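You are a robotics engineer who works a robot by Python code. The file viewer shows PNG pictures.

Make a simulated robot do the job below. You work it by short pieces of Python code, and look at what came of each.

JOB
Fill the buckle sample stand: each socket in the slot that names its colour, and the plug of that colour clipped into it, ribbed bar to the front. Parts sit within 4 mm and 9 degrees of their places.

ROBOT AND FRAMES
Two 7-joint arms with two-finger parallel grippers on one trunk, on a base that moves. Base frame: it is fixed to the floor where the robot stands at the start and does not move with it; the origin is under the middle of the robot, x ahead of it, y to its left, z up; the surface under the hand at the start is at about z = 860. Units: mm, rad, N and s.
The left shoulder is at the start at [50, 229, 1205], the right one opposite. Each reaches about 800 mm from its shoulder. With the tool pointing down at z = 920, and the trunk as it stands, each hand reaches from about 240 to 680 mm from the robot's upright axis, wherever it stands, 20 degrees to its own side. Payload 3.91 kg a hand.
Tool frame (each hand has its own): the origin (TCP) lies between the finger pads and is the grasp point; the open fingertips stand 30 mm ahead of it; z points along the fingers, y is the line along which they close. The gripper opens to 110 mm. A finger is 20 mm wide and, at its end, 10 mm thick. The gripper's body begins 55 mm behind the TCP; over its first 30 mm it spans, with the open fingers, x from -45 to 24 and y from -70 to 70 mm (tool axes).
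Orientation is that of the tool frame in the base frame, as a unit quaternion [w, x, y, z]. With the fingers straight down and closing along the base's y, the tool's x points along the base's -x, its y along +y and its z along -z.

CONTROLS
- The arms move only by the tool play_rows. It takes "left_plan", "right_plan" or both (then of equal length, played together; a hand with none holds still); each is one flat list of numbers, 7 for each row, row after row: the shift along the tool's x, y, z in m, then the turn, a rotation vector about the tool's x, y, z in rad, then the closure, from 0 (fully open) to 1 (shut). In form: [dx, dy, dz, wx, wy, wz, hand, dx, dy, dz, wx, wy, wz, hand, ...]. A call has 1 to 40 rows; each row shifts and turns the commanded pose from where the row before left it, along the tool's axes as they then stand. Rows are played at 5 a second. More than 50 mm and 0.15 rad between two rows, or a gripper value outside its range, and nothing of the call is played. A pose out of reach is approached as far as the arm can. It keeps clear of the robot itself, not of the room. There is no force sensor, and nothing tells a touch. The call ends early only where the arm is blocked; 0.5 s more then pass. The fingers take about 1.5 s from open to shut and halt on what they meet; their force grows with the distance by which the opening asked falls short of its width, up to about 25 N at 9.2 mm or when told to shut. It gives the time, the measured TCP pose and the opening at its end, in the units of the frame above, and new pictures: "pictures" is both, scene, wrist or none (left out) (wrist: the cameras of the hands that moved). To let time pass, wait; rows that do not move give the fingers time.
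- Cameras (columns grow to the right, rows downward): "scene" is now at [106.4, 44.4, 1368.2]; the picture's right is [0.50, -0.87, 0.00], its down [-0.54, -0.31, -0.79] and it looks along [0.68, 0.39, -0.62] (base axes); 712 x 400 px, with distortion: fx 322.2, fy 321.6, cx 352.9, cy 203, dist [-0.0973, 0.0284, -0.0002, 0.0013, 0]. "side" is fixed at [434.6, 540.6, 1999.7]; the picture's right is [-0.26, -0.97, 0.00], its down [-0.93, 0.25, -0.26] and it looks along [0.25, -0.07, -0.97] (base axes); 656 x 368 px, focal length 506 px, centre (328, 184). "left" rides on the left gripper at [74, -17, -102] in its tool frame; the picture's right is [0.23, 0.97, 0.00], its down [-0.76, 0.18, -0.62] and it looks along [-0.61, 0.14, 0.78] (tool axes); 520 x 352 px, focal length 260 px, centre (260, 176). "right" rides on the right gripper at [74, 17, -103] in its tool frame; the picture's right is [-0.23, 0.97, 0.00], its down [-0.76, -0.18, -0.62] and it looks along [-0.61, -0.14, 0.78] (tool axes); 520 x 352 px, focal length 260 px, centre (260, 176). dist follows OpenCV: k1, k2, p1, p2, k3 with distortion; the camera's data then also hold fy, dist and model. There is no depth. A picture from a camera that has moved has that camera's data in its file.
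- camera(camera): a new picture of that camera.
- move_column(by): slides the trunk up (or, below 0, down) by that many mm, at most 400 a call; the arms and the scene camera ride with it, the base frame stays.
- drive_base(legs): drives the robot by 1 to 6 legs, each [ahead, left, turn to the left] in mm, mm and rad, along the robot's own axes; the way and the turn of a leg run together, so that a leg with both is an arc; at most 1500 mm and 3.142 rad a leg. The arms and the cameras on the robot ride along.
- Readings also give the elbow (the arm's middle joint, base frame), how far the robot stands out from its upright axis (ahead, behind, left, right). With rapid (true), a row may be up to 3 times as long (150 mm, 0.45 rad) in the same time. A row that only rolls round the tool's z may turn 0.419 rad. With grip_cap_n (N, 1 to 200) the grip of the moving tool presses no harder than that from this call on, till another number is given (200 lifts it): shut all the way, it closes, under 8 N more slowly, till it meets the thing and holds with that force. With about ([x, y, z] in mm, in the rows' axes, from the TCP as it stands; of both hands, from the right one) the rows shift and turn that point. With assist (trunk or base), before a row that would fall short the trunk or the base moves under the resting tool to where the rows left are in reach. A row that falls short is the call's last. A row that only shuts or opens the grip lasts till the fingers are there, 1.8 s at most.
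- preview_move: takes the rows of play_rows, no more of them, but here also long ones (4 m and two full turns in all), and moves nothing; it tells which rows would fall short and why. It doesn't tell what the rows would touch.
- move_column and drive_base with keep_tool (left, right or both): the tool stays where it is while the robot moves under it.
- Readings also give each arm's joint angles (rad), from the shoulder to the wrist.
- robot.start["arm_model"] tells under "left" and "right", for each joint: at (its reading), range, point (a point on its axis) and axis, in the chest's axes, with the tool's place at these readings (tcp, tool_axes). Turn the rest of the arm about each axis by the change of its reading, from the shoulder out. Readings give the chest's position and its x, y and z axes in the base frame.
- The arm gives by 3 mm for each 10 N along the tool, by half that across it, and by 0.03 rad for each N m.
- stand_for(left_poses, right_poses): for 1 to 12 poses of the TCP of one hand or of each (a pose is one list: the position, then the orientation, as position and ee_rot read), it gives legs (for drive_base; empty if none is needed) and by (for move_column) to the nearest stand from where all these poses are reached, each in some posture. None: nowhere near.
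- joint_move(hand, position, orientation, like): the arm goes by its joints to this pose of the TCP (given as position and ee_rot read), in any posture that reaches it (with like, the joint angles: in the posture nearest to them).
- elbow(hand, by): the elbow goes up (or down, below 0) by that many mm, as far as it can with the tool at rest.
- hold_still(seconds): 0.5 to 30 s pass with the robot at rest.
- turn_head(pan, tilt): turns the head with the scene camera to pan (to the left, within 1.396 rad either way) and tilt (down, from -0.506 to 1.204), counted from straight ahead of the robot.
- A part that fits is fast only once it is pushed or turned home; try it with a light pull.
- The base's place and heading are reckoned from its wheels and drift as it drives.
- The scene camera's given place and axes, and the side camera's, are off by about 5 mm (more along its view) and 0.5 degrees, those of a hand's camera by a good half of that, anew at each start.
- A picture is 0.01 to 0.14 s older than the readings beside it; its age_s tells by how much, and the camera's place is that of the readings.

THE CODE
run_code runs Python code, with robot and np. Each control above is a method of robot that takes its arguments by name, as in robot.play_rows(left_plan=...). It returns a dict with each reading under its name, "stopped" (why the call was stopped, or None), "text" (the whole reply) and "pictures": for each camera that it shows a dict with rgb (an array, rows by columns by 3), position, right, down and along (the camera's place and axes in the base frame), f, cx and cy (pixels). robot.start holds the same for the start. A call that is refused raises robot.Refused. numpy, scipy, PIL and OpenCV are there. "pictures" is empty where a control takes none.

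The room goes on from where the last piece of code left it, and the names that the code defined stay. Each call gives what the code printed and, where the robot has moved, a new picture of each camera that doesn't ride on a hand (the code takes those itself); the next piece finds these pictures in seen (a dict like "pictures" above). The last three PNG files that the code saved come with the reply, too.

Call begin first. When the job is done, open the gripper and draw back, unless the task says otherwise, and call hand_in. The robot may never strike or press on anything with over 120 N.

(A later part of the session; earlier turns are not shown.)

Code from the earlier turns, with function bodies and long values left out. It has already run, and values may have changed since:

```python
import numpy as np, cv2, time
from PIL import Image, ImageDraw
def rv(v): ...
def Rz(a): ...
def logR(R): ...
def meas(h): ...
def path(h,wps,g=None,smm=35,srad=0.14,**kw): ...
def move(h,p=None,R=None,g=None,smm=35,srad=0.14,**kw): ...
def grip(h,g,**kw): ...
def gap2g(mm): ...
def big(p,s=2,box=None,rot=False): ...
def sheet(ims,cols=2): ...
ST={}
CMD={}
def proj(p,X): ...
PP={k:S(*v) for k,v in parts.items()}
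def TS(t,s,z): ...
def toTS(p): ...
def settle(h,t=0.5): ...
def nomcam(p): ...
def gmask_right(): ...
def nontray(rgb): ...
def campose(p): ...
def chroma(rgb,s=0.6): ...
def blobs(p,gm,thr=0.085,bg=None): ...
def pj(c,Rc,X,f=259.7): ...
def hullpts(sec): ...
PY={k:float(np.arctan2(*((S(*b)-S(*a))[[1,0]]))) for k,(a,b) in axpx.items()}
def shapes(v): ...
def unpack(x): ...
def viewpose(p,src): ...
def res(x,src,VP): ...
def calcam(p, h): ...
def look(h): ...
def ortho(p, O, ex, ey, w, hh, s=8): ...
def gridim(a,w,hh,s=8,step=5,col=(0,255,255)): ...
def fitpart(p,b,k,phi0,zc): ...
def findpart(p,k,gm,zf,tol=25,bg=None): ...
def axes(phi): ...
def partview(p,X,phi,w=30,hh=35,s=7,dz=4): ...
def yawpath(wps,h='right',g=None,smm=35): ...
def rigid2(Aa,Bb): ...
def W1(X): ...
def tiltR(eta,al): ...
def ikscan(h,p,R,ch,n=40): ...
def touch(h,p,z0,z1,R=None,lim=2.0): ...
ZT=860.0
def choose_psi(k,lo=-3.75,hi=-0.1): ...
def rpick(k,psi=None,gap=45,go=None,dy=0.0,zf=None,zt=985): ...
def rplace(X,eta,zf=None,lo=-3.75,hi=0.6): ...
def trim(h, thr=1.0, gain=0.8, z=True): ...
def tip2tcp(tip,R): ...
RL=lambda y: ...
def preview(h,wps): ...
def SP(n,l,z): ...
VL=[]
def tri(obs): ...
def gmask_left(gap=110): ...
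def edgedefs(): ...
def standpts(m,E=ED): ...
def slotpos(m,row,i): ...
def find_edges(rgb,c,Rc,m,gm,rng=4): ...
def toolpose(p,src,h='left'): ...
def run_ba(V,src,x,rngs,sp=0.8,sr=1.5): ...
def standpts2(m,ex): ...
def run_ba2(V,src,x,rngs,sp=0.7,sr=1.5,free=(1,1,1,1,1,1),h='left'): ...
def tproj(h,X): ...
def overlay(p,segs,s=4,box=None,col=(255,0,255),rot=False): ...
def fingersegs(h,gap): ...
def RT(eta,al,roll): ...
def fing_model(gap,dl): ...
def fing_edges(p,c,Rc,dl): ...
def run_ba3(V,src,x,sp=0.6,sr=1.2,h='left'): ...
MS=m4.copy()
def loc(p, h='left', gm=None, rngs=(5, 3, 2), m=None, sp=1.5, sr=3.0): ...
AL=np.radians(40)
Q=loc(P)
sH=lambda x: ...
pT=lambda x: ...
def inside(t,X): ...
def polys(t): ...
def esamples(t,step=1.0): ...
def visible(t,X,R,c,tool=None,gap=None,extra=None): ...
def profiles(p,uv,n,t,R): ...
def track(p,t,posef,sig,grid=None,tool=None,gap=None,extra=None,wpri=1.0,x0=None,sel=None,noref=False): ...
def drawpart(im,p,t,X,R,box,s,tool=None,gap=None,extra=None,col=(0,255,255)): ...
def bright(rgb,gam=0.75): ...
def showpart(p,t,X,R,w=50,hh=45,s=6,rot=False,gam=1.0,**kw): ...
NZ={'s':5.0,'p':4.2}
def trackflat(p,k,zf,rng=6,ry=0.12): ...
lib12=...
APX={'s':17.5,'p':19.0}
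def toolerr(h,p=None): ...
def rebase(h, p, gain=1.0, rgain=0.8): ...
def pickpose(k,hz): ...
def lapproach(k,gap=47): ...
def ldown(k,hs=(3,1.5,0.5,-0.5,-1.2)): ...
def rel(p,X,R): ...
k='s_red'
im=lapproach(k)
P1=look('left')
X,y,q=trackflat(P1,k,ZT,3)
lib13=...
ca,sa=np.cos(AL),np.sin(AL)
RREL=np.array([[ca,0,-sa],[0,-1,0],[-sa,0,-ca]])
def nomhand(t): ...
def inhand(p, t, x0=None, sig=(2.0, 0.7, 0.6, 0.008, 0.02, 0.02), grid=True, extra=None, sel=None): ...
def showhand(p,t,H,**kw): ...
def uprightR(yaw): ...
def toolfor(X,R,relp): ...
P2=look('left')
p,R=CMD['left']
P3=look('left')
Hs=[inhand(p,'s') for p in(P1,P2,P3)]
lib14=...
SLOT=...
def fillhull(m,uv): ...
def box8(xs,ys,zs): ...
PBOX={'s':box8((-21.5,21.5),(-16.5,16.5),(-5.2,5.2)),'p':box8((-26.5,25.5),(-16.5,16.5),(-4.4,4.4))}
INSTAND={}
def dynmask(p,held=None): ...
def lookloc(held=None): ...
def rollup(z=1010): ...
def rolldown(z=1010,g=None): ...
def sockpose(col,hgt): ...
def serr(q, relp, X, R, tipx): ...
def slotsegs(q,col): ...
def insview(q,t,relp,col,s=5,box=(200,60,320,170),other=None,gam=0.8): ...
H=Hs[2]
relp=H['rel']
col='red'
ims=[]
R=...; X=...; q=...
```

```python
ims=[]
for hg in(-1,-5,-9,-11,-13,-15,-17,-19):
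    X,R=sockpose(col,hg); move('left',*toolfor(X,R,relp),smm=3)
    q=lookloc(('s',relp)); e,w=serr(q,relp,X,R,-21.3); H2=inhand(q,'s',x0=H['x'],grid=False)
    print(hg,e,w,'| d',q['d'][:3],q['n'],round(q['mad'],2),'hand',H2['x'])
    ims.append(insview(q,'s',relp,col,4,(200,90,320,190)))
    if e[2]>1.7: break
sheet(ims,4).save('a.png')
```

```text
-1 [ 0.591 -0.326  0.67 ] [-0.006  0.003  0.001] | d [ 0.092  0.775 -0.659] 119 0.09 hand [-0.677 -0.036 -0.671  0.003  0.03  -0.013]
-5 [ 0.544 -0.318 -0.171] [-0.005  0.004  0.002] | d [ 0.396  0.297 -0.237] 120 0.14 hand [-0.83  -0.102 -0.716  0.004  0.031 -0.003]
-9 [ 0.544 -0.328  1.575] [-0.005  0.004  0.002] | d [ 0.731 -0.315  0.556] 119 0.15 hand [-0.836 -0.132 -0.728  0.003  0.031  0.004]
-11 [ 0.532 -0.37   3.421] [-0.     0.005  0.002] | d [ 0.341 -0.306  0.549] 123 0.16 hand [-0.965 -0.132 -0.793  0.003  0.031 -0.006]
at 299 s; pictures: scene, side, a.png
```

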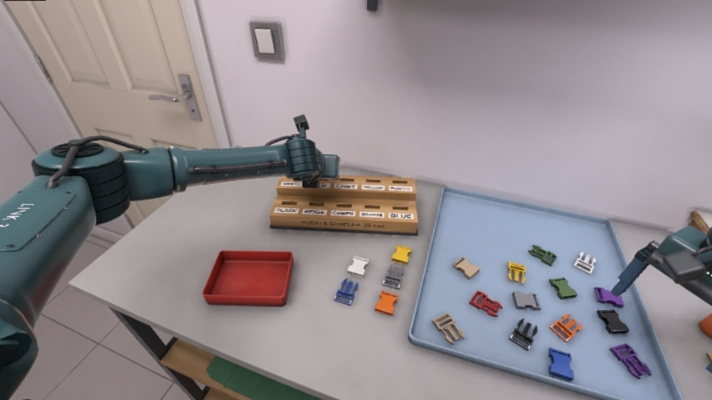

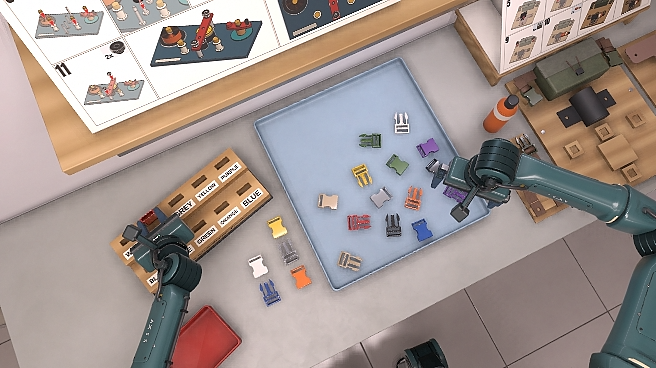

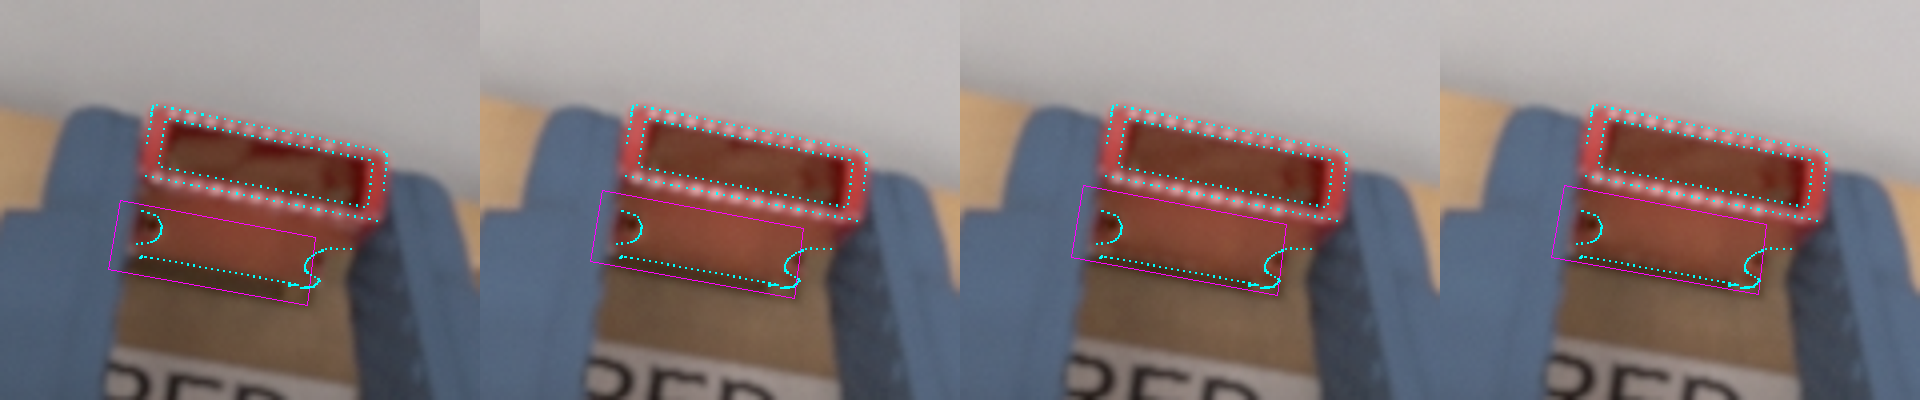

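```python
X,R=sockpose(col,-8); move('left',*toolfor(X,R,relp),smm=3)
a,r_=axes(MS[2]); ims=[]
for vi,cl in[(0,'green'),(1,'green'),(4,'grey'),(2,'beige'),(3,'blue'),(9,'grey')]:
    p=calcam(VL[vi],'left'); p=loc(p); O=slotpos(MS,*SLOT[cl]); d=p['position']-O; print(vi,cl,d@r_,d@a,d[2])
    ims.append(gridim(bright(ortho(p,O,r_,a,22,11,14),0.6),22,11,14))
sheet(ims,3).save('a.png')
```

```text
0 green -17.74664764027296 -30.282341210832858 234.22056089785303
1 green -18.10825178113488 -61.3861444608973 263.91094907313357
4 grey -17.150631417216804 -52.233643682302905 193.86653492935
2 beige -31.287489975869036 -20.038957729608736 225.1141788036415
3 blue -64.98695588439588 -23.098106094906775 227.99722468431207
9 grey -17.98836114861126 -127.64647150523118 185.9703986035464
at 300 s; pictures: scene, side, a.png
```

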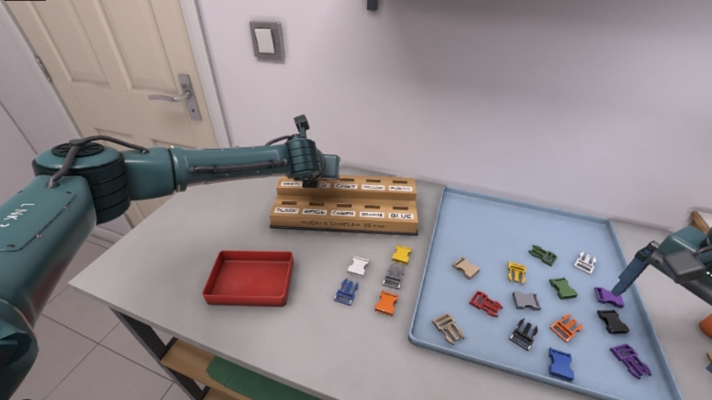

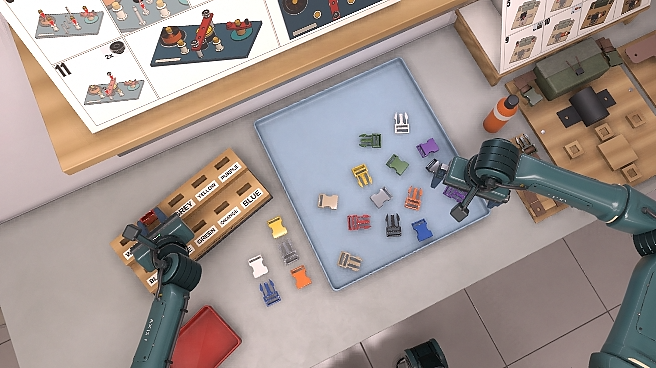

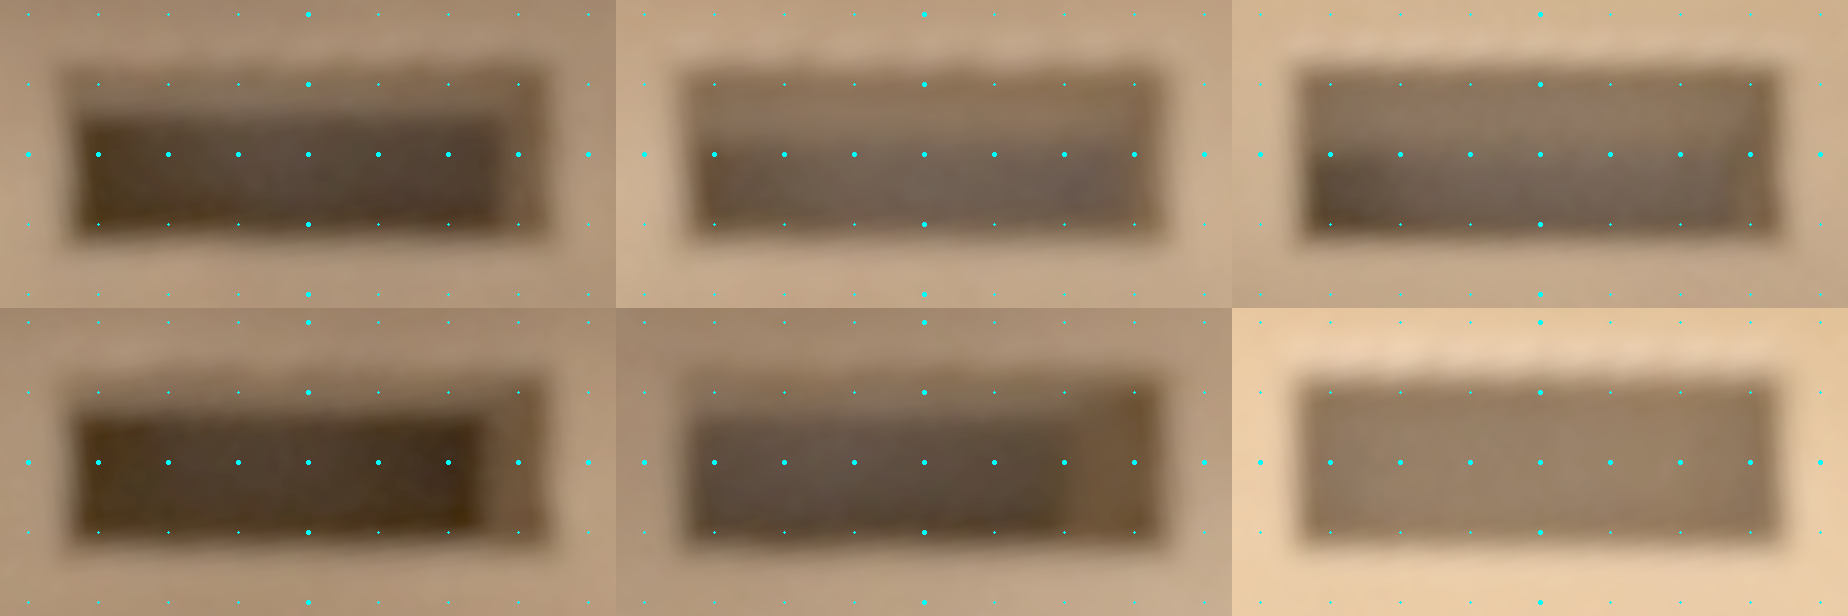

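```python
q=lookloc(('s',relp)); q2=dict(q); q2['rgb']=bright(q['rgb'],0.55)
ims=[big(q2,9,(220,110,310,175)),insview(q,'s',relp,col,9,(220,110,310,175),gam=0.55)]
for dr,db in[(-0.5,1.2),(-0.5,-0.8)]:
    o=r_*dr+a*db
    for hg in(-5,-8,-11):
        X,R=sockpose(col,hg); move('left',*toolfor(X+o,R,relp),smm=3)
        q=lookloc(('s',relp)); e,w=serr(q,relp,X,R,-13); print(dr,db,hg,e,w)
    ims.append(insview(q,'s',relp,col,9,(220,110,310,175),gam=0.55))
    if e[2]<1.5: break
    X,R=sockpose(col,-5); move('left',*toolfor(X+o,R,relp),smm=3)
sheet(ims).save('a.png')
```

```text
-0.5 1.2 -5 [ 0.631  0.563 -0.415] [-0.007  0.008  0.003]
-0.5 1.2 -8 [0.669 0.495 2.023] [-0.006  0.007  0.005]
-0.5 1.2 -11 [0.863 0.529 4.016] [-0.003  0.008  0.007]
-0.5 -0.8 -5 [ 0.792 -0.393  0.358] [-0.006  0.005  0.002]
-0.5 -0.8 -8 [ 0.764 -0.728  0.296] [-0.005  0.003  0.002]
-0.5 -0.8 -11 [ 0.712 -0.673  0.368] [-0.006  0.004  0.002]
at 304 s; pictures: scene, side, a.png
```

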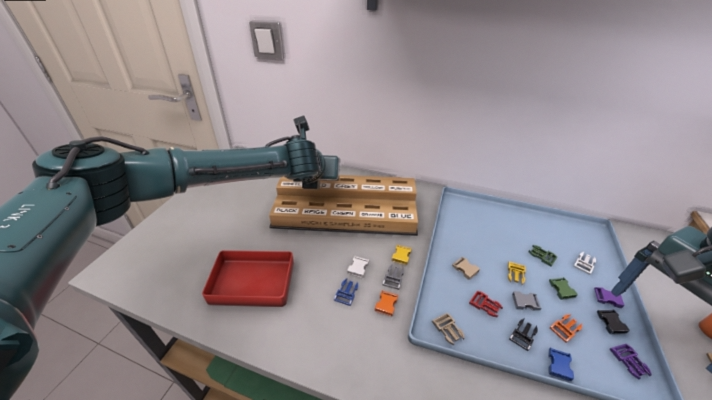

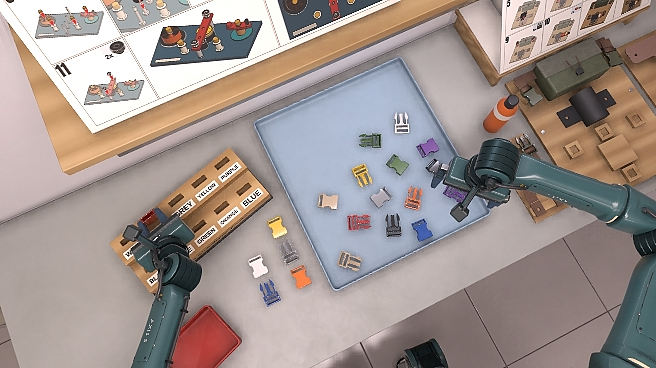

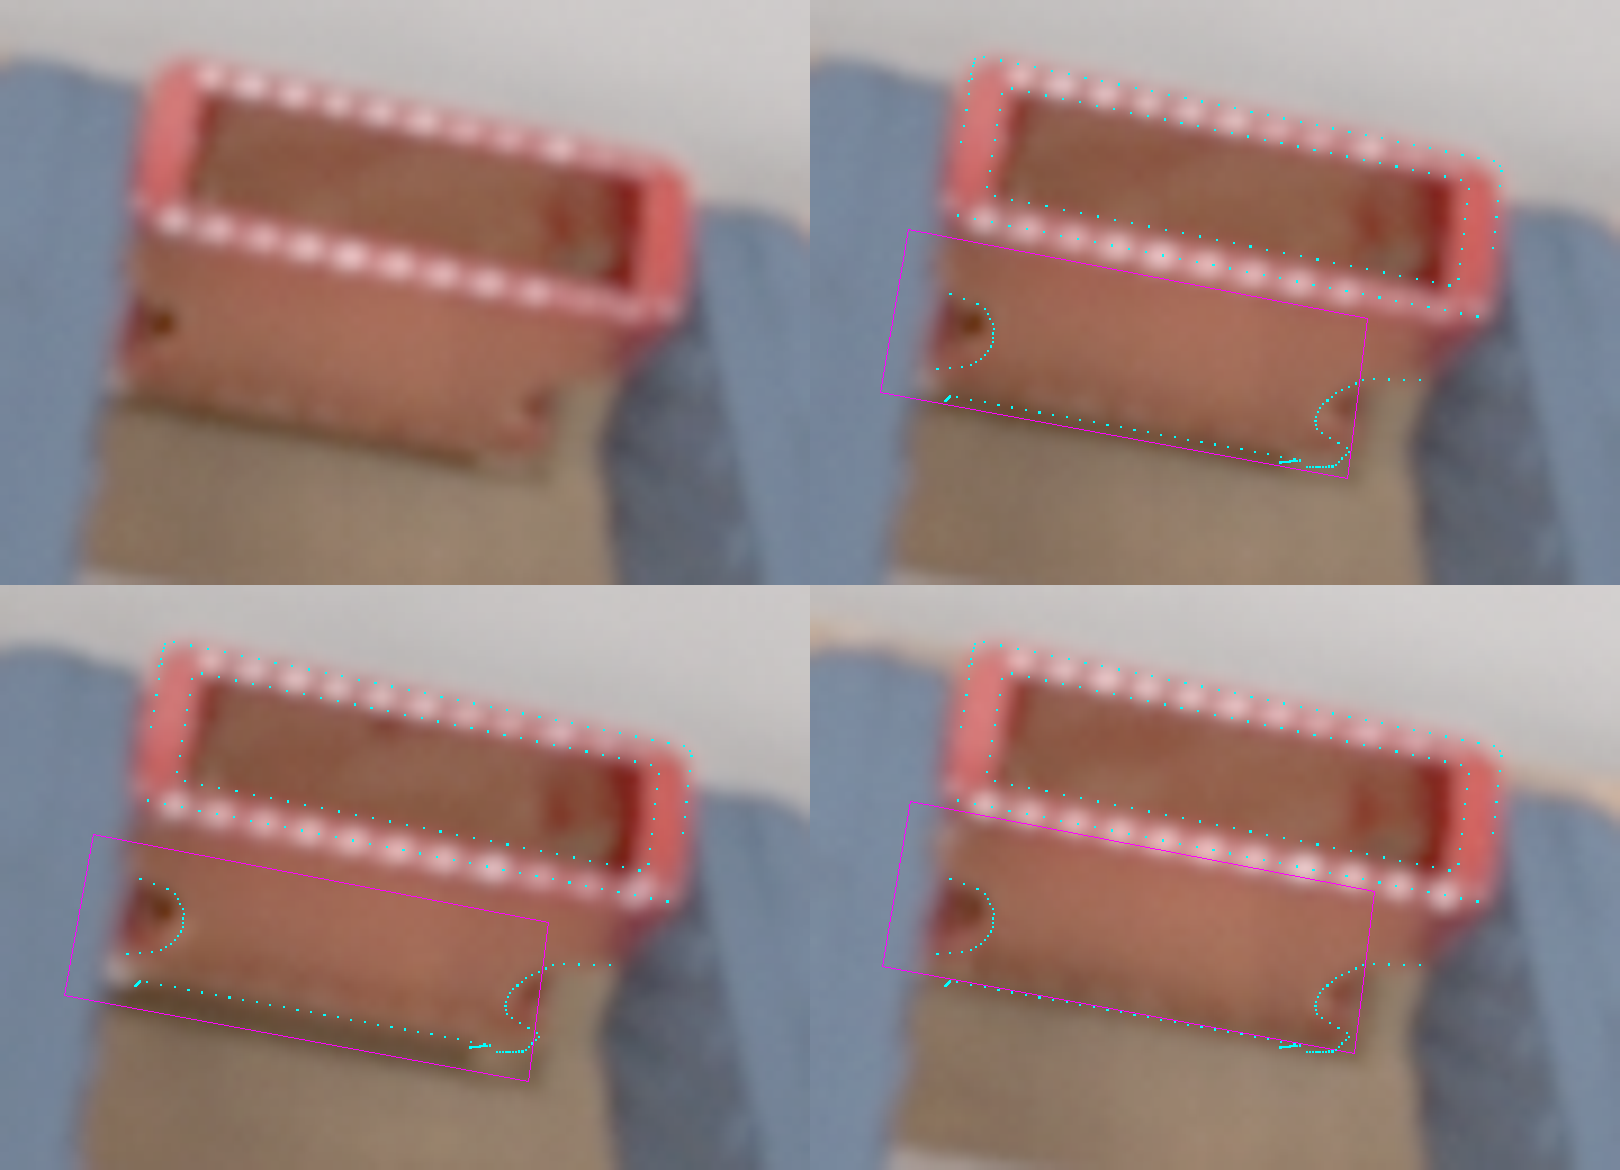

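```python
o=r_*-0.9+a*-1.1
for hg in(-13,-15,-17,-19,-21,-22.5):
    X,R=sockpose(col,hg); move('left',*toolfor(X+o,R,relp),smm=3)
    q=lookloc(('s',relp)); e,w=serr(q,relp,X,R,-13); H2=inhand(q,'s',x0=H['x'],grid=False); print(hg,e,w,'finger low',(q['tool'][0]+q['tool'][1]@[-10,0,30])[2]-MS[3],H2['x'])
    if e[2]>1.7: break
sheet([insview(q,'s',relp,col,7,(200,100,320,190),gam=0.6),big(q,1.6)]).save('a.png')
```

```text
-13 [-0.106 -1.066  0.671] [-0.002  0.004  0.002] finger low 9.840667233575687 [-1.302 -0.236 -0.901  0.004  0.039  0.003]
-15 [-0.286 -1.048  0.574] [-0.005  0.004  0.002] finger low 7.764581816369514 [-1.657 -0.362 -1.142  0.001  0.018  0.011]
-17 [ 0.682 -0.985 -0.216] [-0.006  0.004  0.001] finger low 4.981483586936633 [-0.742 -0.215 -0.487  0.001  0.072  0.013]
-19 [ 0.239 -1.012  0.143] [-0.007  0.004  0.002] finger low 3.3492989373024784 [-0.827 -0.284 -0.586 -0.001  0.062  0.014]
-21 [ 0.169 -0.846  0.346] [-0.003  0.005  0.002] finger low 1.522064965910431 [-1.02  -0.142 -0.611  0.002  0.061 -0.004]
-22.5 [ 0.143 -0.86   1.748] [-0.001  0.005  0.002] finger low 1.4118827317646492 [-0.943 -0.053 -0.636  0.005  0.052 -0.012]
at 307 s; pictures: scene, side, a.png
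```

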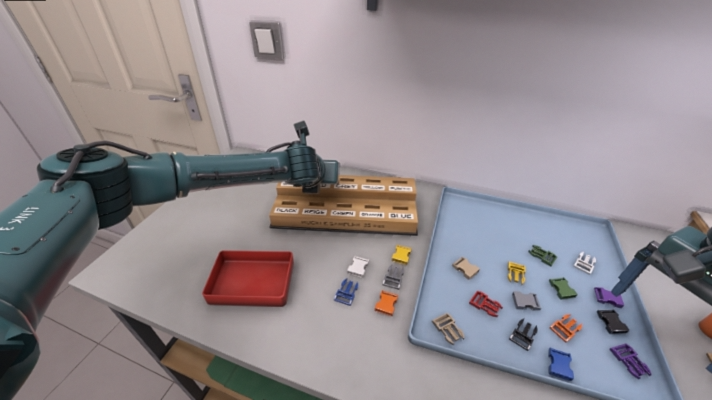

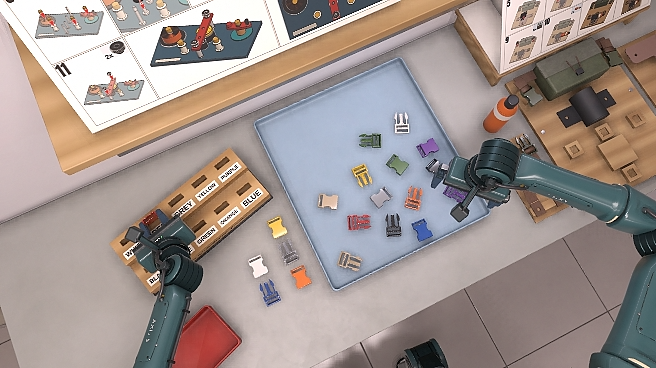

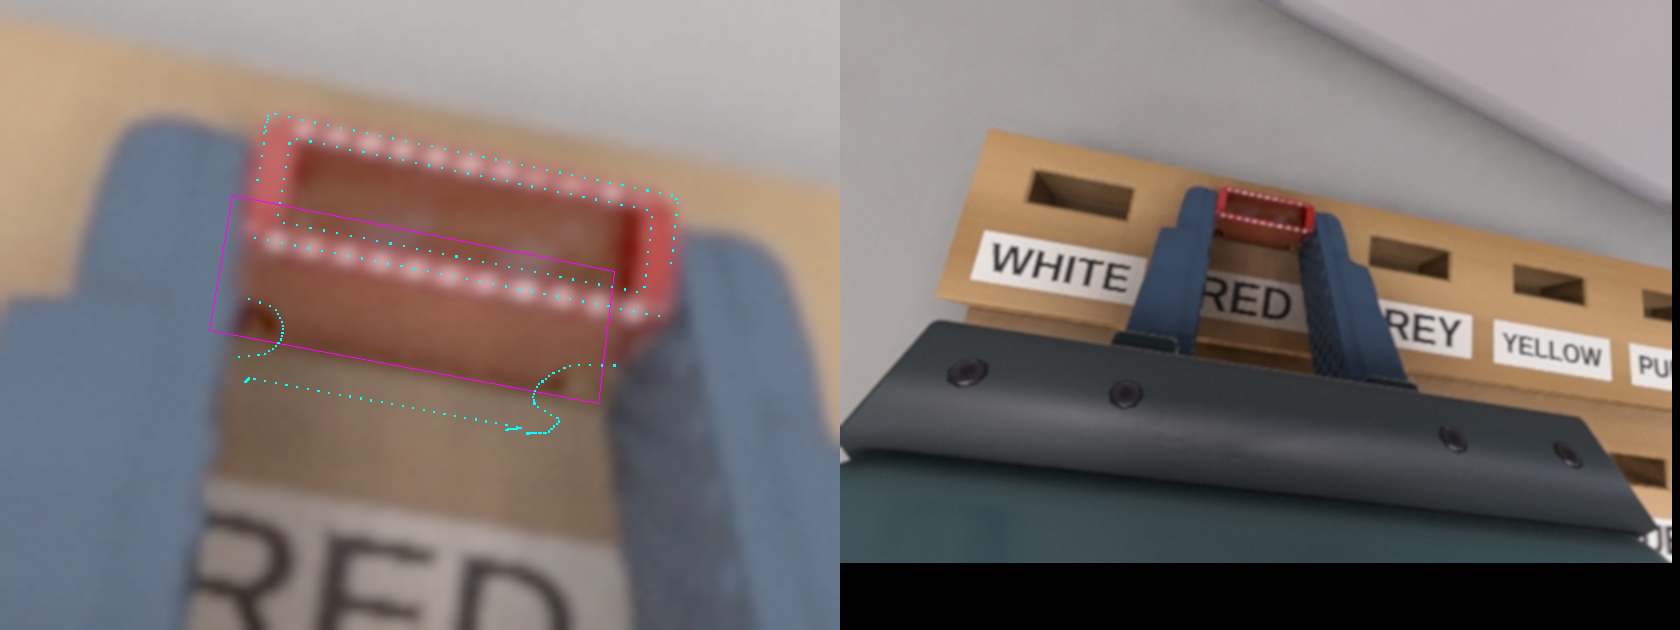

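```python
X,R=sockpose(col,-21.2); move('left',*toolfor(X+o,R,relp),smm=3)
Qb=lookloc(('s',relp))
grip('left',gap2g(45)); Qa=lookloc(('s',relp))
p,R=CMD['left']; path('left',[(p+[0,0,12],R,5),(p+[0,0,30],R,10)]); grip('left',gap2g(75))
INSTAND['s_red']=sockpose('red',-21)
MV=[Qa]
O=slotpos(MS,*SLOT['red'])
for al,dy,off in[(50,0,(0,0,42)),(25,0,(0,5,42)),(68,0,(0,0,50)),(50,-0.5,(0,0,42))]:
    R=RT(MS[2]+dy,np.radians(al),np.pi); move('left',tip2tcp(O+off[0]*r_+off[1]*a+[0,0,off[2]],R),R); settle('left'); q=lookloc(); rebase('left',q); MV.append(q); print(q['n'],q['mad'],q['sd'])
def below(col): 
    z=slotpos(MS,*SLOT[col])[2]; return lambda W:W[...,2]<z-0.3
def trackstand(q,col,t='s',hg=-21.,sig=(1,1.2,0.15,0.03,0.02,0.03),extra=None,grid=True):
    X0,R0=sockpose(col,hg); a,r_=axes(MS[2]); B=np.array([r_,a,[0,0,1]]).T; M=X0+[0,0,21.3]
    def pf(x):
        Rr_=rv(B@x[3:]); return M+B@x[:3]+Rr_@(X0-M),Rr_@R0
    g=[np.arange(-2,2.1,0.5),np.arange(-2.5,2.6,0.5),np.array([0.]),np.array([-0.04,0,0.04]),np.array([0.]),np.array([-0.04,0,0.04])] if grid else None
    bl=below(col); ex=bl if extra is None else (lambda W:bl(W)|extra(W))
    x,qq=track(q,'s',pf,sig,g,q['tool'],q['gap'],extra=ex)
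    return x,qq,pf(x)
obsm=[];ims=[]
for q in MV:
    x,qq,pose=trackstand(q,'red'); print(x,qq,(q['position']-O)@np.array([r_,a,[0,0,1]]).T)
    obsm.append((q,*proj(q,pose[0]+pose[1][:,0]*21.3))); ims.append(showpart(q,'s',*pose,45,36,7,gam=0.7,tool=q['tool'],gap=q['gap'],extra=below('red')))
M=tri(obsm); print('mouth',(M-O)@np.array([r_,a,[0,0,1]]).T,[proj(q,M)-[u,v] for q,u,v in obsm])
sheet(ims,3).save('a.png')
```

```text
103 0.1379079525410554 [0.185 0.18  0.411 2.209 2.706 0.76 ]
127 0.11571219563495055 [0.219 0.179 0.278 1.914 2.255 0.748]
72 0.0780213387704628 [0.252 0.229 0.446 2.258 2.709 1.213]
189 0.15315239079527648 [0.169 0.138 0.378 1.69  1.978 0.636]
[ 0.445 -0.15   0.042  0.027  0.011 -0.008] 0.60262338031827 [-17.833 -56.412 148.911]
[ 0.226 -0.603  0.04   0.03   0.003 -0.006] 0.6174753386998396 [-18.45  -51.213 181.614]
[ 0.     0.35   0.039  0.027 -0.002  0.001] 0.5938554872036717 [-17.86   18.425 191.995]
[ 0.407 -1.068 -0.003  0.047  0.01  -0.001] 0.7098402140274959 [-17.941 -93.272 167.651]
[ 0.154 -0.49   0.031  0.024  0.007  0.001] 0.5716480886258817 [-38.71  -36.041 181.994]
mouth [ 0.476  0.072 20.064] [array([-0.468,  0.746]), array([ 0.137, -0.236]), array([0.423, 0.253]), array([-0.153, -0.248]), array([-0.193, -0.276])]
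at 317 s; pictures: scene, side, a.png
```

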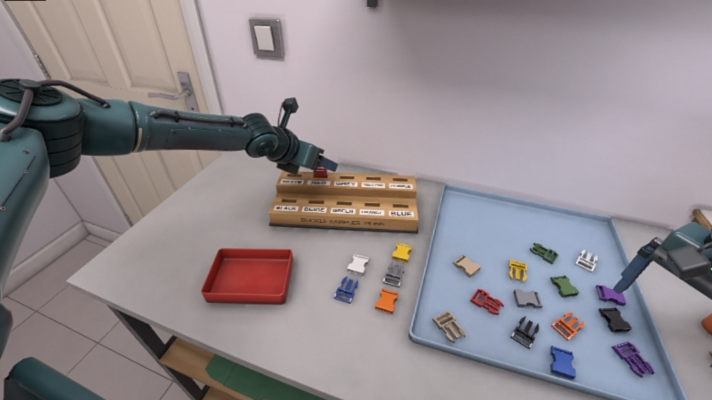

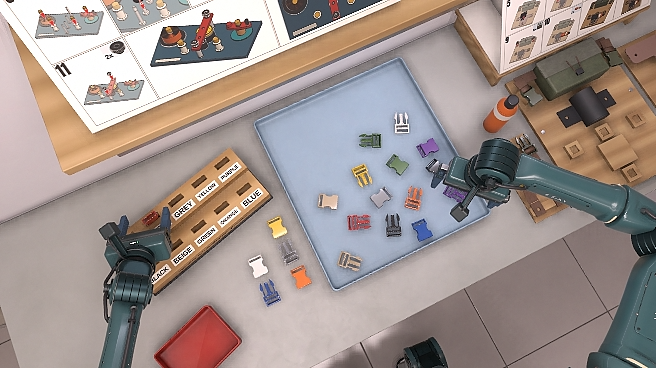

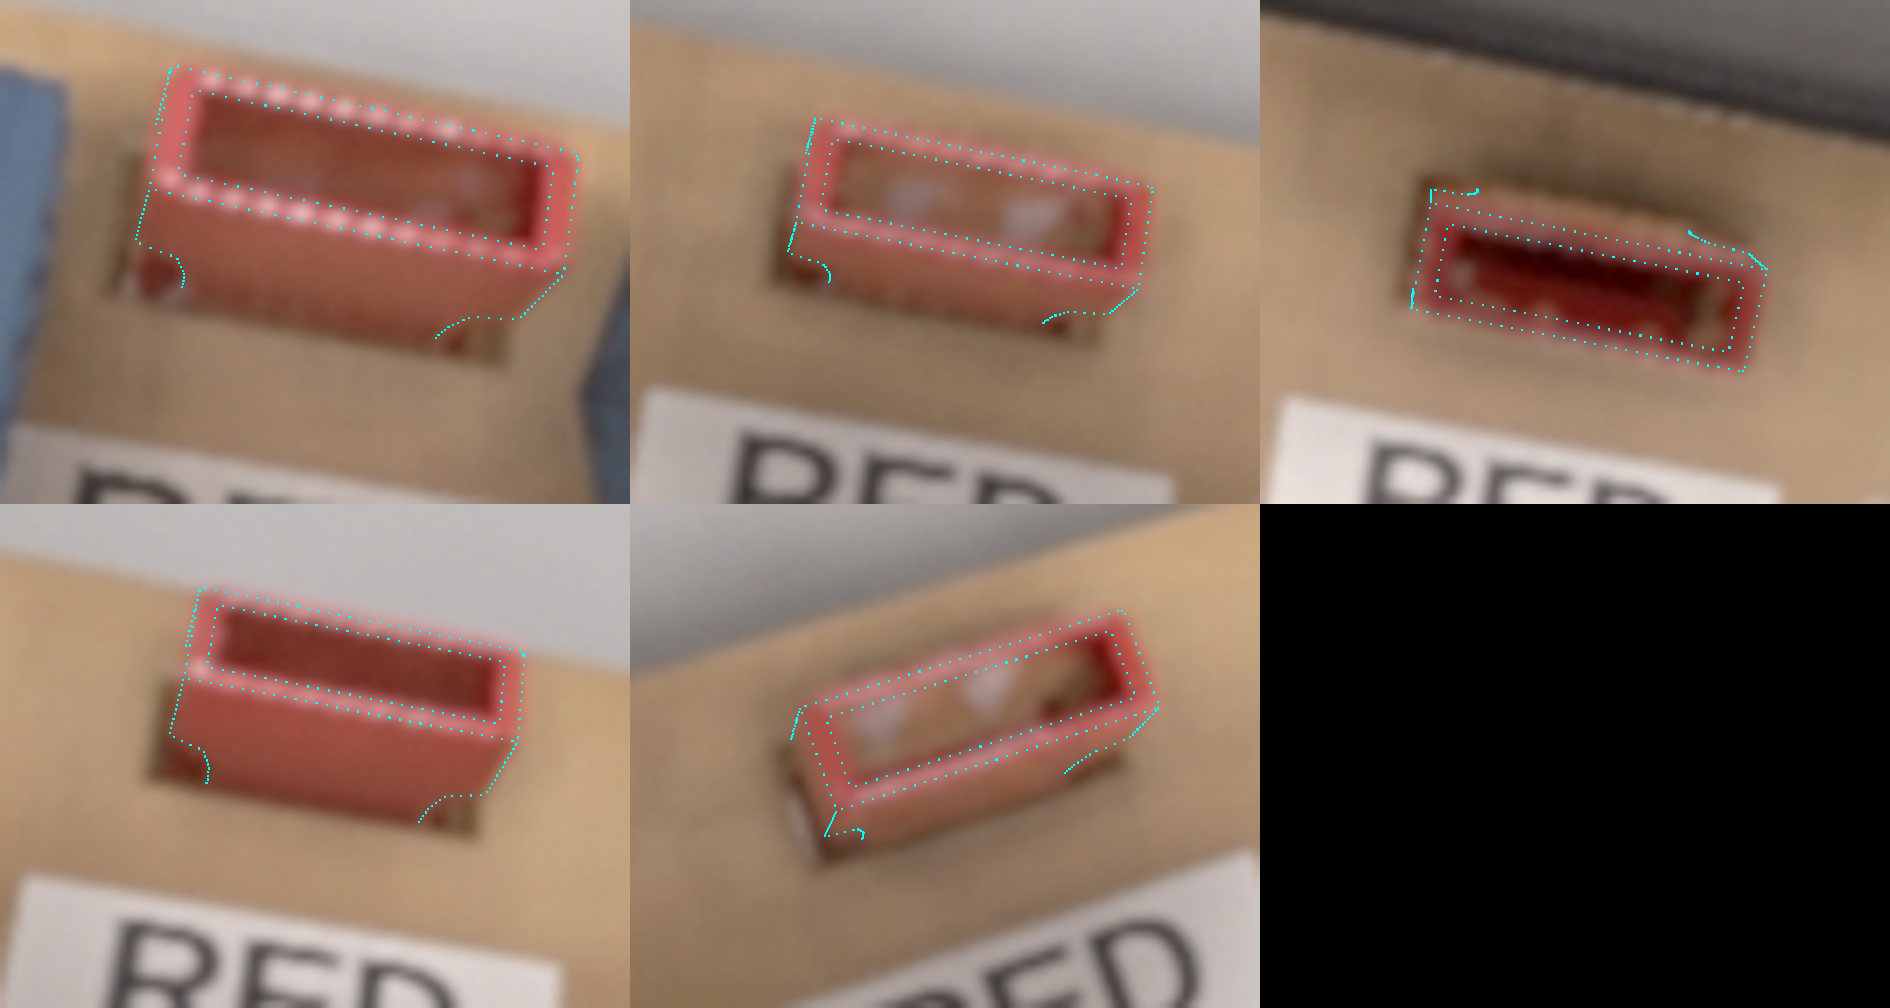

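```python
MW,MH=13.3,3.6
ES={t:esamples(t) for t in 'sp'}
HG=20.2-42.6
Xs,Rs_=sockpose('red',HG); Xs=Xs+r_*0.35+a*0.1
Xr,Rr_=rel(Qb,Xs,Rs_); print('true x', RREL.T@(Xr+Rr_@[15.5,0,0]-nomhand('s'))-[15.5,0,0], logR(RREL.T@Rr_))
print(serr(Qb,relp,Xs,Rs_,21.3),serr(Qa,relp,Xs,Rs_,21.3))
for p in(P1,P2,P3):
    for sg in[(2.0,0.7,0.6,0.008,0.02,0.02),(2.0,0.7,0.03,0.004,0.002,0.02)]:
        H2=inhand(p,'s',sig=sg); print(H2['x'],H2['q'])
sheet([big(bright(Qb['rgb']),8,(220,100,310,175)),big(bright(Qa['rgb']),8,(220,100,310,175))]).save('a.png')
```

```text
true x [-0.575 -0.123 -0.501] [0.005 0.021 0.001]
(array([-0.071, -0.928,  1.714]), array([-0.002,  0.006,  0.002])) (array([ 0.247, -1.206,  1.786]), array([-0.001,  0.006,  0.002]))
[ 3.985 -0.587  1.168 -0.001  0.008  0.002] 0.6024455445510731
[ 1.141 -0.914  0.021 -0.003  0.002  0.01 ] 0.5024620890798037
[3.961 0.457 1.454 0.003 0.004 0.007] 0.5797755325097612
[-0.302 -0.334  0.01  -0.     0.002  0.006] 0.470779489905955
[2.47  0.159 0.9   0.002 0.016 0.005] 0.5958157880166642
[ 0.402 -0.163  0.011 -0.     0.001  0.007] 0.5296511531489867
at 317 s; pictures: a.png
```

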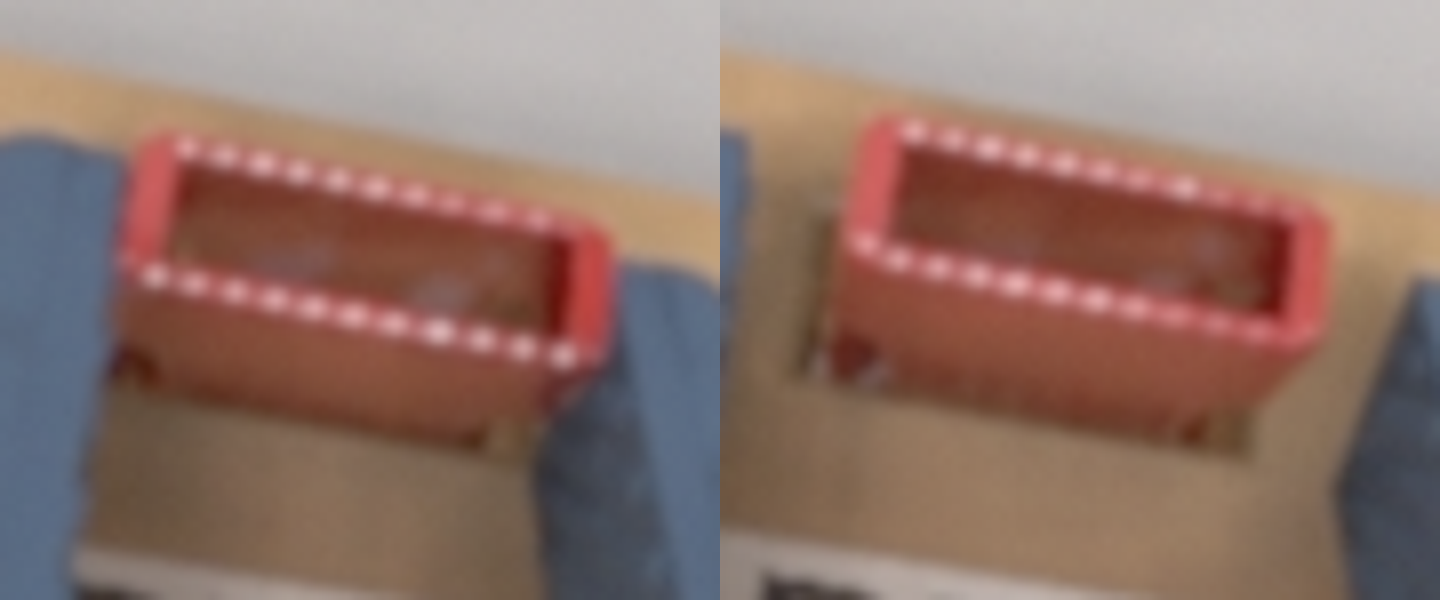

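```python
lib15=r'''
NH={'s':4.8,'p':4.0}
def nomhand(t): return np.array([10,0,30.])+RREL@[-APX[t],0,NH[t]]
TIGHT=(2.0,0.7,0.05,0.004,0.003,0.02)
def lpick(k):
    im=lapproach(k); lg=ldown(k,(3,0.5,-1.6))
    P1=look('left'); grip('left',1.0); gp=ST['left_finger_gap']
    p,R=CMD['left']; path('left',[(p+[0,0,12],R,5),(p+[0,0,95],R)])
    P3=look('left'); rebase('left',P3)
    H1=inhand(P1,k[0],sig=TIGHT); H3=inhand(P3,k[0],sig=TIGHT)
    print(k,'down',lg,'gap',gp,'before',H1['x'],round(H1['q'],2),'after',H3['x'],round(H3['q'],2))
    if not 31<gp<33.5: raise RuntimeError('odd grip width')
    return H3,[im,showhand(P1,k[0],H1,rot=True,s=5,w=50),showhand(P3,k[0],H3,rot=True,s=5,w=50)]
def servo(t,relp,X,R,tipx,tol=0.35,n=3,smm=6,tag=''):
    for i in range(n):
        move('left',*toolfor(X,R,relp),smm=smm if i==0 else 3)
        q=lookloc((t,relp)); e,w=serr(q,relp,X,R,tipx)
        rebase('left',q,1.0 if np.linalg.norm(e)>1 else 0.7,0.8 if np.linalg.norm(w)>0.012 else 0.3)
        if abs(e[1])<tol and abs(e[0])<2*tol: break
    print('  at',tag,e,w,'tries',i+1,'n',q['n'])
    return q,e
def sinsert(k,H):
    col=k[2:]; a,r_=axes(MS[2]); relp=H['rel']; ims=[]
    X,R=sockpose(col,35); path('left',[(toolfor(X,R,relp)[0]+[0,0,8]-a*25,toolfor(X,R,relp)[1])])
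    q,e=servo('s',relp,X,R,-13,n=1,smm=20,tag='35')
    H=inhand(q,'s',x0=H['x'],sig=TIGHT,grid=False); relp=H['rel']; print('  hand',H['x'],round(H['q'],2)); ims.append(showhand(q,'s',H,s=5,w=50))
    q,e=servo('s',relp,*sockpose(col,8),-13,n=1,smm=12,tag='8')
    q,e=servo('s',relp,*sockpose(col,-3),-13,smm=4,tag='-3')
    o=np.zeros(3); hg=-3; tries=[-0.7,0.7,-1.3,1.3,-2,2]; ti=0
    while hg>HG-1.4:
        hg=max(hg-3.0,HG-1.5); X,R=sockpose(col,hg); move('left',*toolfor(X+o,R,relp),smm=3)
        q=lookloc(('s',relp)); e,w=serr(q,relp,X,R,-13)
        while e[2]>1.7 and hg+e[2]>HG+1.8:
            print('  caught at',round(hg+e[2],1),e)
            if ti>=len(tries):
                move('left',*toolfor(X+o+[0,0,e[2]+1],R,relp),smm=3); raise RuntimeError('socket does not go in')
            o=a*tries[ti]; ti+=1
            path('left',[(*toolfor(X+o+[0,0,e[2]+1.5],R,relp),3),(*toolfor(X+o,R,relp),3)])
            q=lookloc(('s',relp)); e,w=serr(q,relp,X,R,-13)
    print('  bottom at',round(hg+e[2],1),e); ims.append(insview(q,'s',relp,col,5,(220,90,320,180)))
    X,R=sockpose(col,hg+e[2]-0.4); move('left',*toolfor(X+o,R,relp),smm=3)
    grip('left',gap2g(45))
    p,R=CMD['left']; path('left',[(p+[0,0,12],R,5),(p+[0,0,30],R,10)])
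    INSTAND[k]=sockpose(col,HG); q=lookloc(); rebase('left',q)
    x,qq,pose=trackstand(q,col,hg=HG); print('  stands',x,round(qq,2)); SP_[col]=pose
    ims.append(showpart(q,'s',*pose,50,45,5,gam=0.7,tool=q['tool'],gap=q['gap'],extra=below(col)))
    p,R=CMD['left']; move('left',p+[0,0,25]-a*20,R)
    return ims
SP_={}
'''
open('lib15.py','w').write(lib15); exec(lib15)
p,R=CMD['left']; move('left',p+[0,0,30],RT(MS[2],np.pi/2-AL,np.pi))
rolldown(g=gap2g(62))
H,ims=lpick('s_yellow'); rollup()
sheet(ims,3).save('a.png')
ims+=sinsert('s_yellow',H)
sheet(ims,3).save('a.png')
```

```text
s_yellow seen [ 0.057 -0.268  0.   ] -0.0 q 0.63
s_yellow down [2.9, -0.4, -0.6] gap 32.3 before [-0.549 -0.183  0.013 -0.001  0.002  0.015] 0.58 after [ 0.717 -0.083  0.035  0.002  0.003  0.014] 0.51
  at 35 [ 1.817  0.823 -0.808] [-0.003 -0.002  0.001] tries 1 n 80
  hand [-1.031  0.031  0.048 -0.001  0.001  0.023] 0.55
  at 8 [0.795 0.374 1.279] [-0.005 -0.002 -0.002] tries 1 n 72
  at -3 [-0.588  0.099  0.142] [-0.001 -0.002 -0.003] tries 2 n 72
  bottom at -22.9 [-0.489  0.705  1.017]
  stands [-0.66   0.657  0.107  0.    -0.014 -0.012] 0.63
at 351 s; pictures: scene, side, a.png
```

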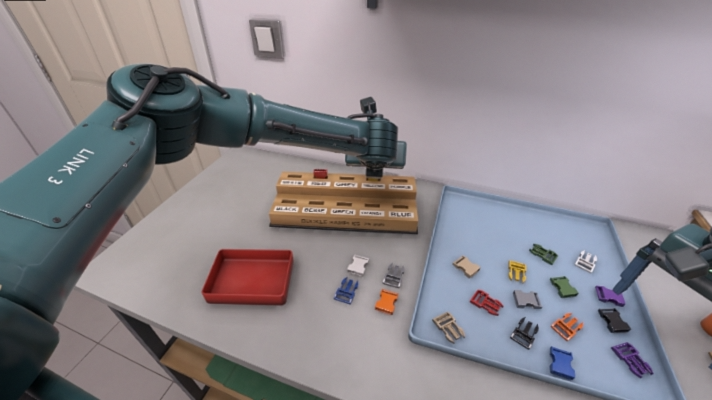

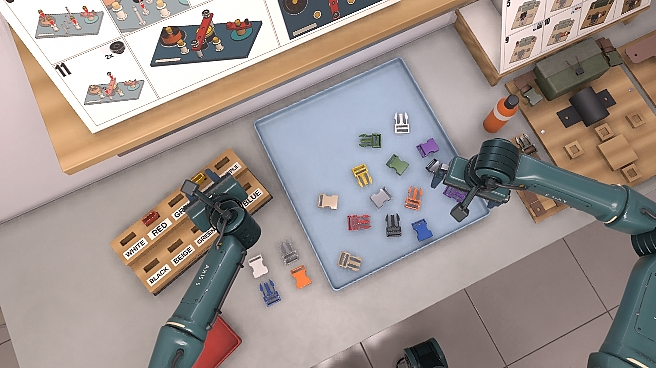

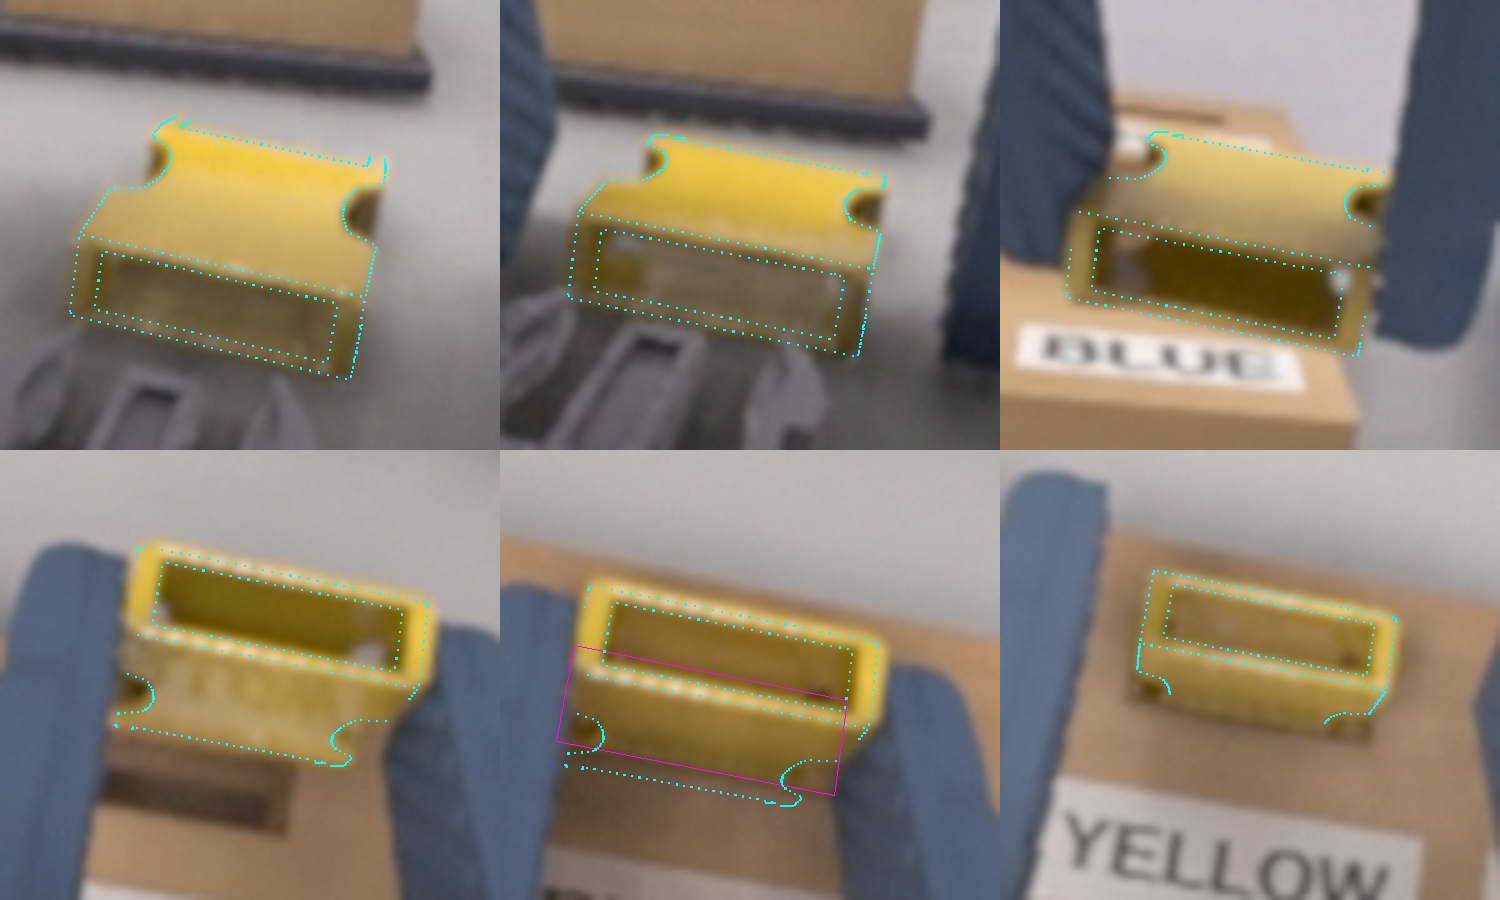

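```python
rolldown(g=gap2g(62))
H,ims=lpick('s_white'); rollup()
sheet(ims,3).save('a.png')
ims+=sinsert('s_white',H)
sheet(ims,3).save('a.png')
```

```text
s_white seen [-2.182  2.406  0.2  ] -0.004 q 0.61
s_white down [3.1, 1.8, 0.4] gap 32.3 before [-1.991  0.258  0.013 -0.001  0.002  0.021] 0.57 after [-0.832 -0.305  0.041  0.     0.006  0.002] 0.62
  at 35 [ 1.146  3.019 -0.416] [-0.005  0.001 -0.005] tries 1 n 93
  hand [ 0.284  0.056  0.026  0.    -0.002  0.02 ] 0.49
  at 8 [ 0.391 -0.904  0.084] [ 0.003  0.003 -0.006] tries 1 n 78
  at -3 [-0.367 -0.649  0.152] [-0.006  0.004  0.003] tries 3 n 68
  caught at -6.2 [0.915 0.232 2.844]
  caught at -5.7 [0.56  0.36  3.334]
  caught at -6.0 [0.978 0.738 3.003]
  caught at -6.2 [1.056 0.568 2.792]
  caught at -20.4 [1.373 1.676 3.457]
  caught at -20.4 [1.327 1.586 3.51 ]
  caught at -20.4 [1.321 1.686 3.486]
Traceback (most recent call last):
  File "code56", line 5, in <module>
    ims+=sinsert('s_white',H)
         ~~~~~~~^^^^^^^^^^^^^
RuntimeError: socket does not go in
at 385 s; pictures: scene, side, a.png
```

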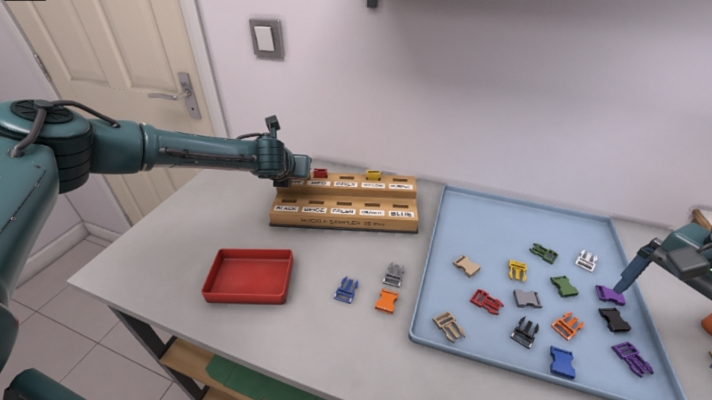

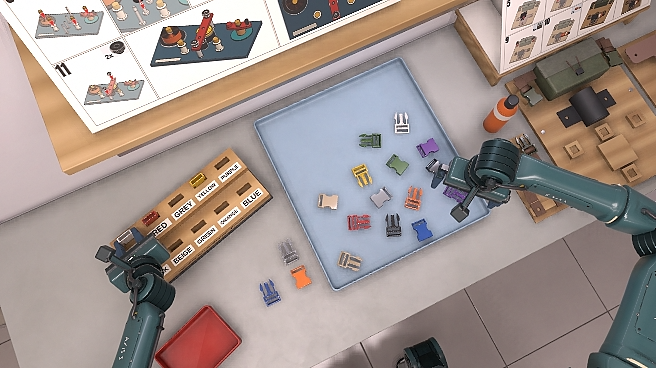

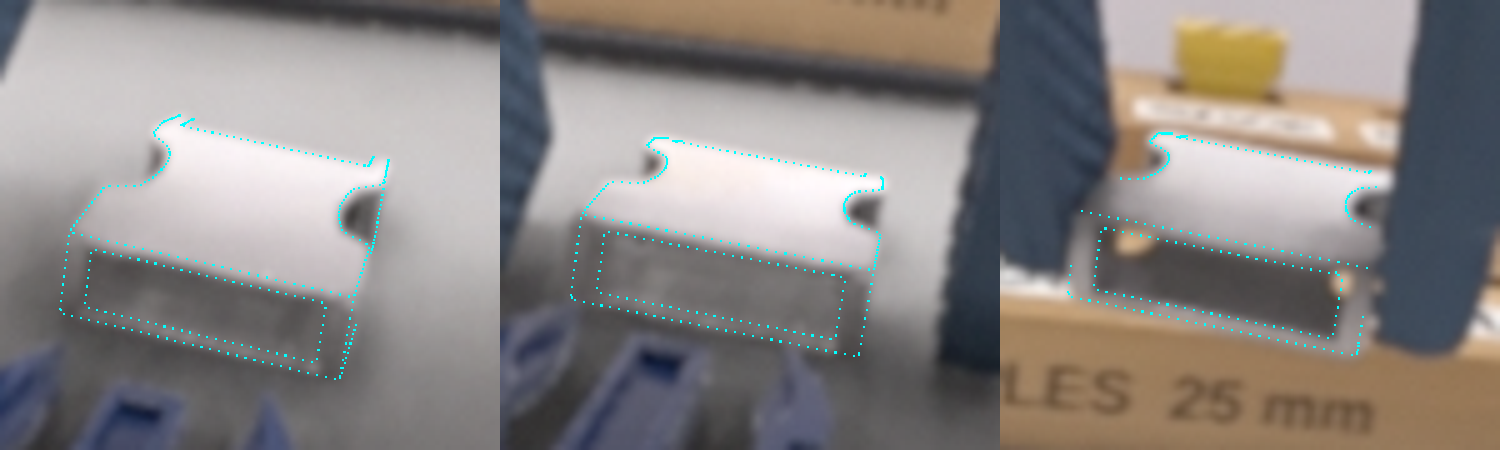

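```python
relp=H['rel']
q=lookloc(('s',relp)); print(q['d'],q['n'],q['mad'],q['sd'])
H2=inhand(q,'s',sig=TIGHT,sel=lambda P:P[:,0]>3); print(H2['x'],H2['q'])
print(serr(q,H2['rel'],*sockpose('white',HG),21.3),(q['tool'][0]+q['tool'][1]@[-10,0,30])[2]-MS[3])
im=big(q,2); idx,uv,n=find_edges(q['rgb'],*campose(q),MS,dynmask(q,('s',relp)),2); d=ImageDraw.Draw(im)
for u,v in uv*2: d.ellipse([u-1,v-1,u+1,v+1],fill=(255,0,0))
sheet([im,insview(q,'s',H2['rel'],'white',8,(210,100,320,185),gam=1)]).save('b.png')
```

```text
[ 0.117  1.    -0.445  0.98  -0.436  0.098] 61 0.10655711325667079 [0.322 0.296 0.605 2.519 2.77  1.446]
[ 0.416  0.122  0.036 -0.001 -0.001  0.003] 0.8098179864795323
(array([1.318, 1.68 , 2.127]), array([-0.001,  0.016,  0.003])) 2.808649716070022
at 385 s; pictures: none, as the robot has not moved
```

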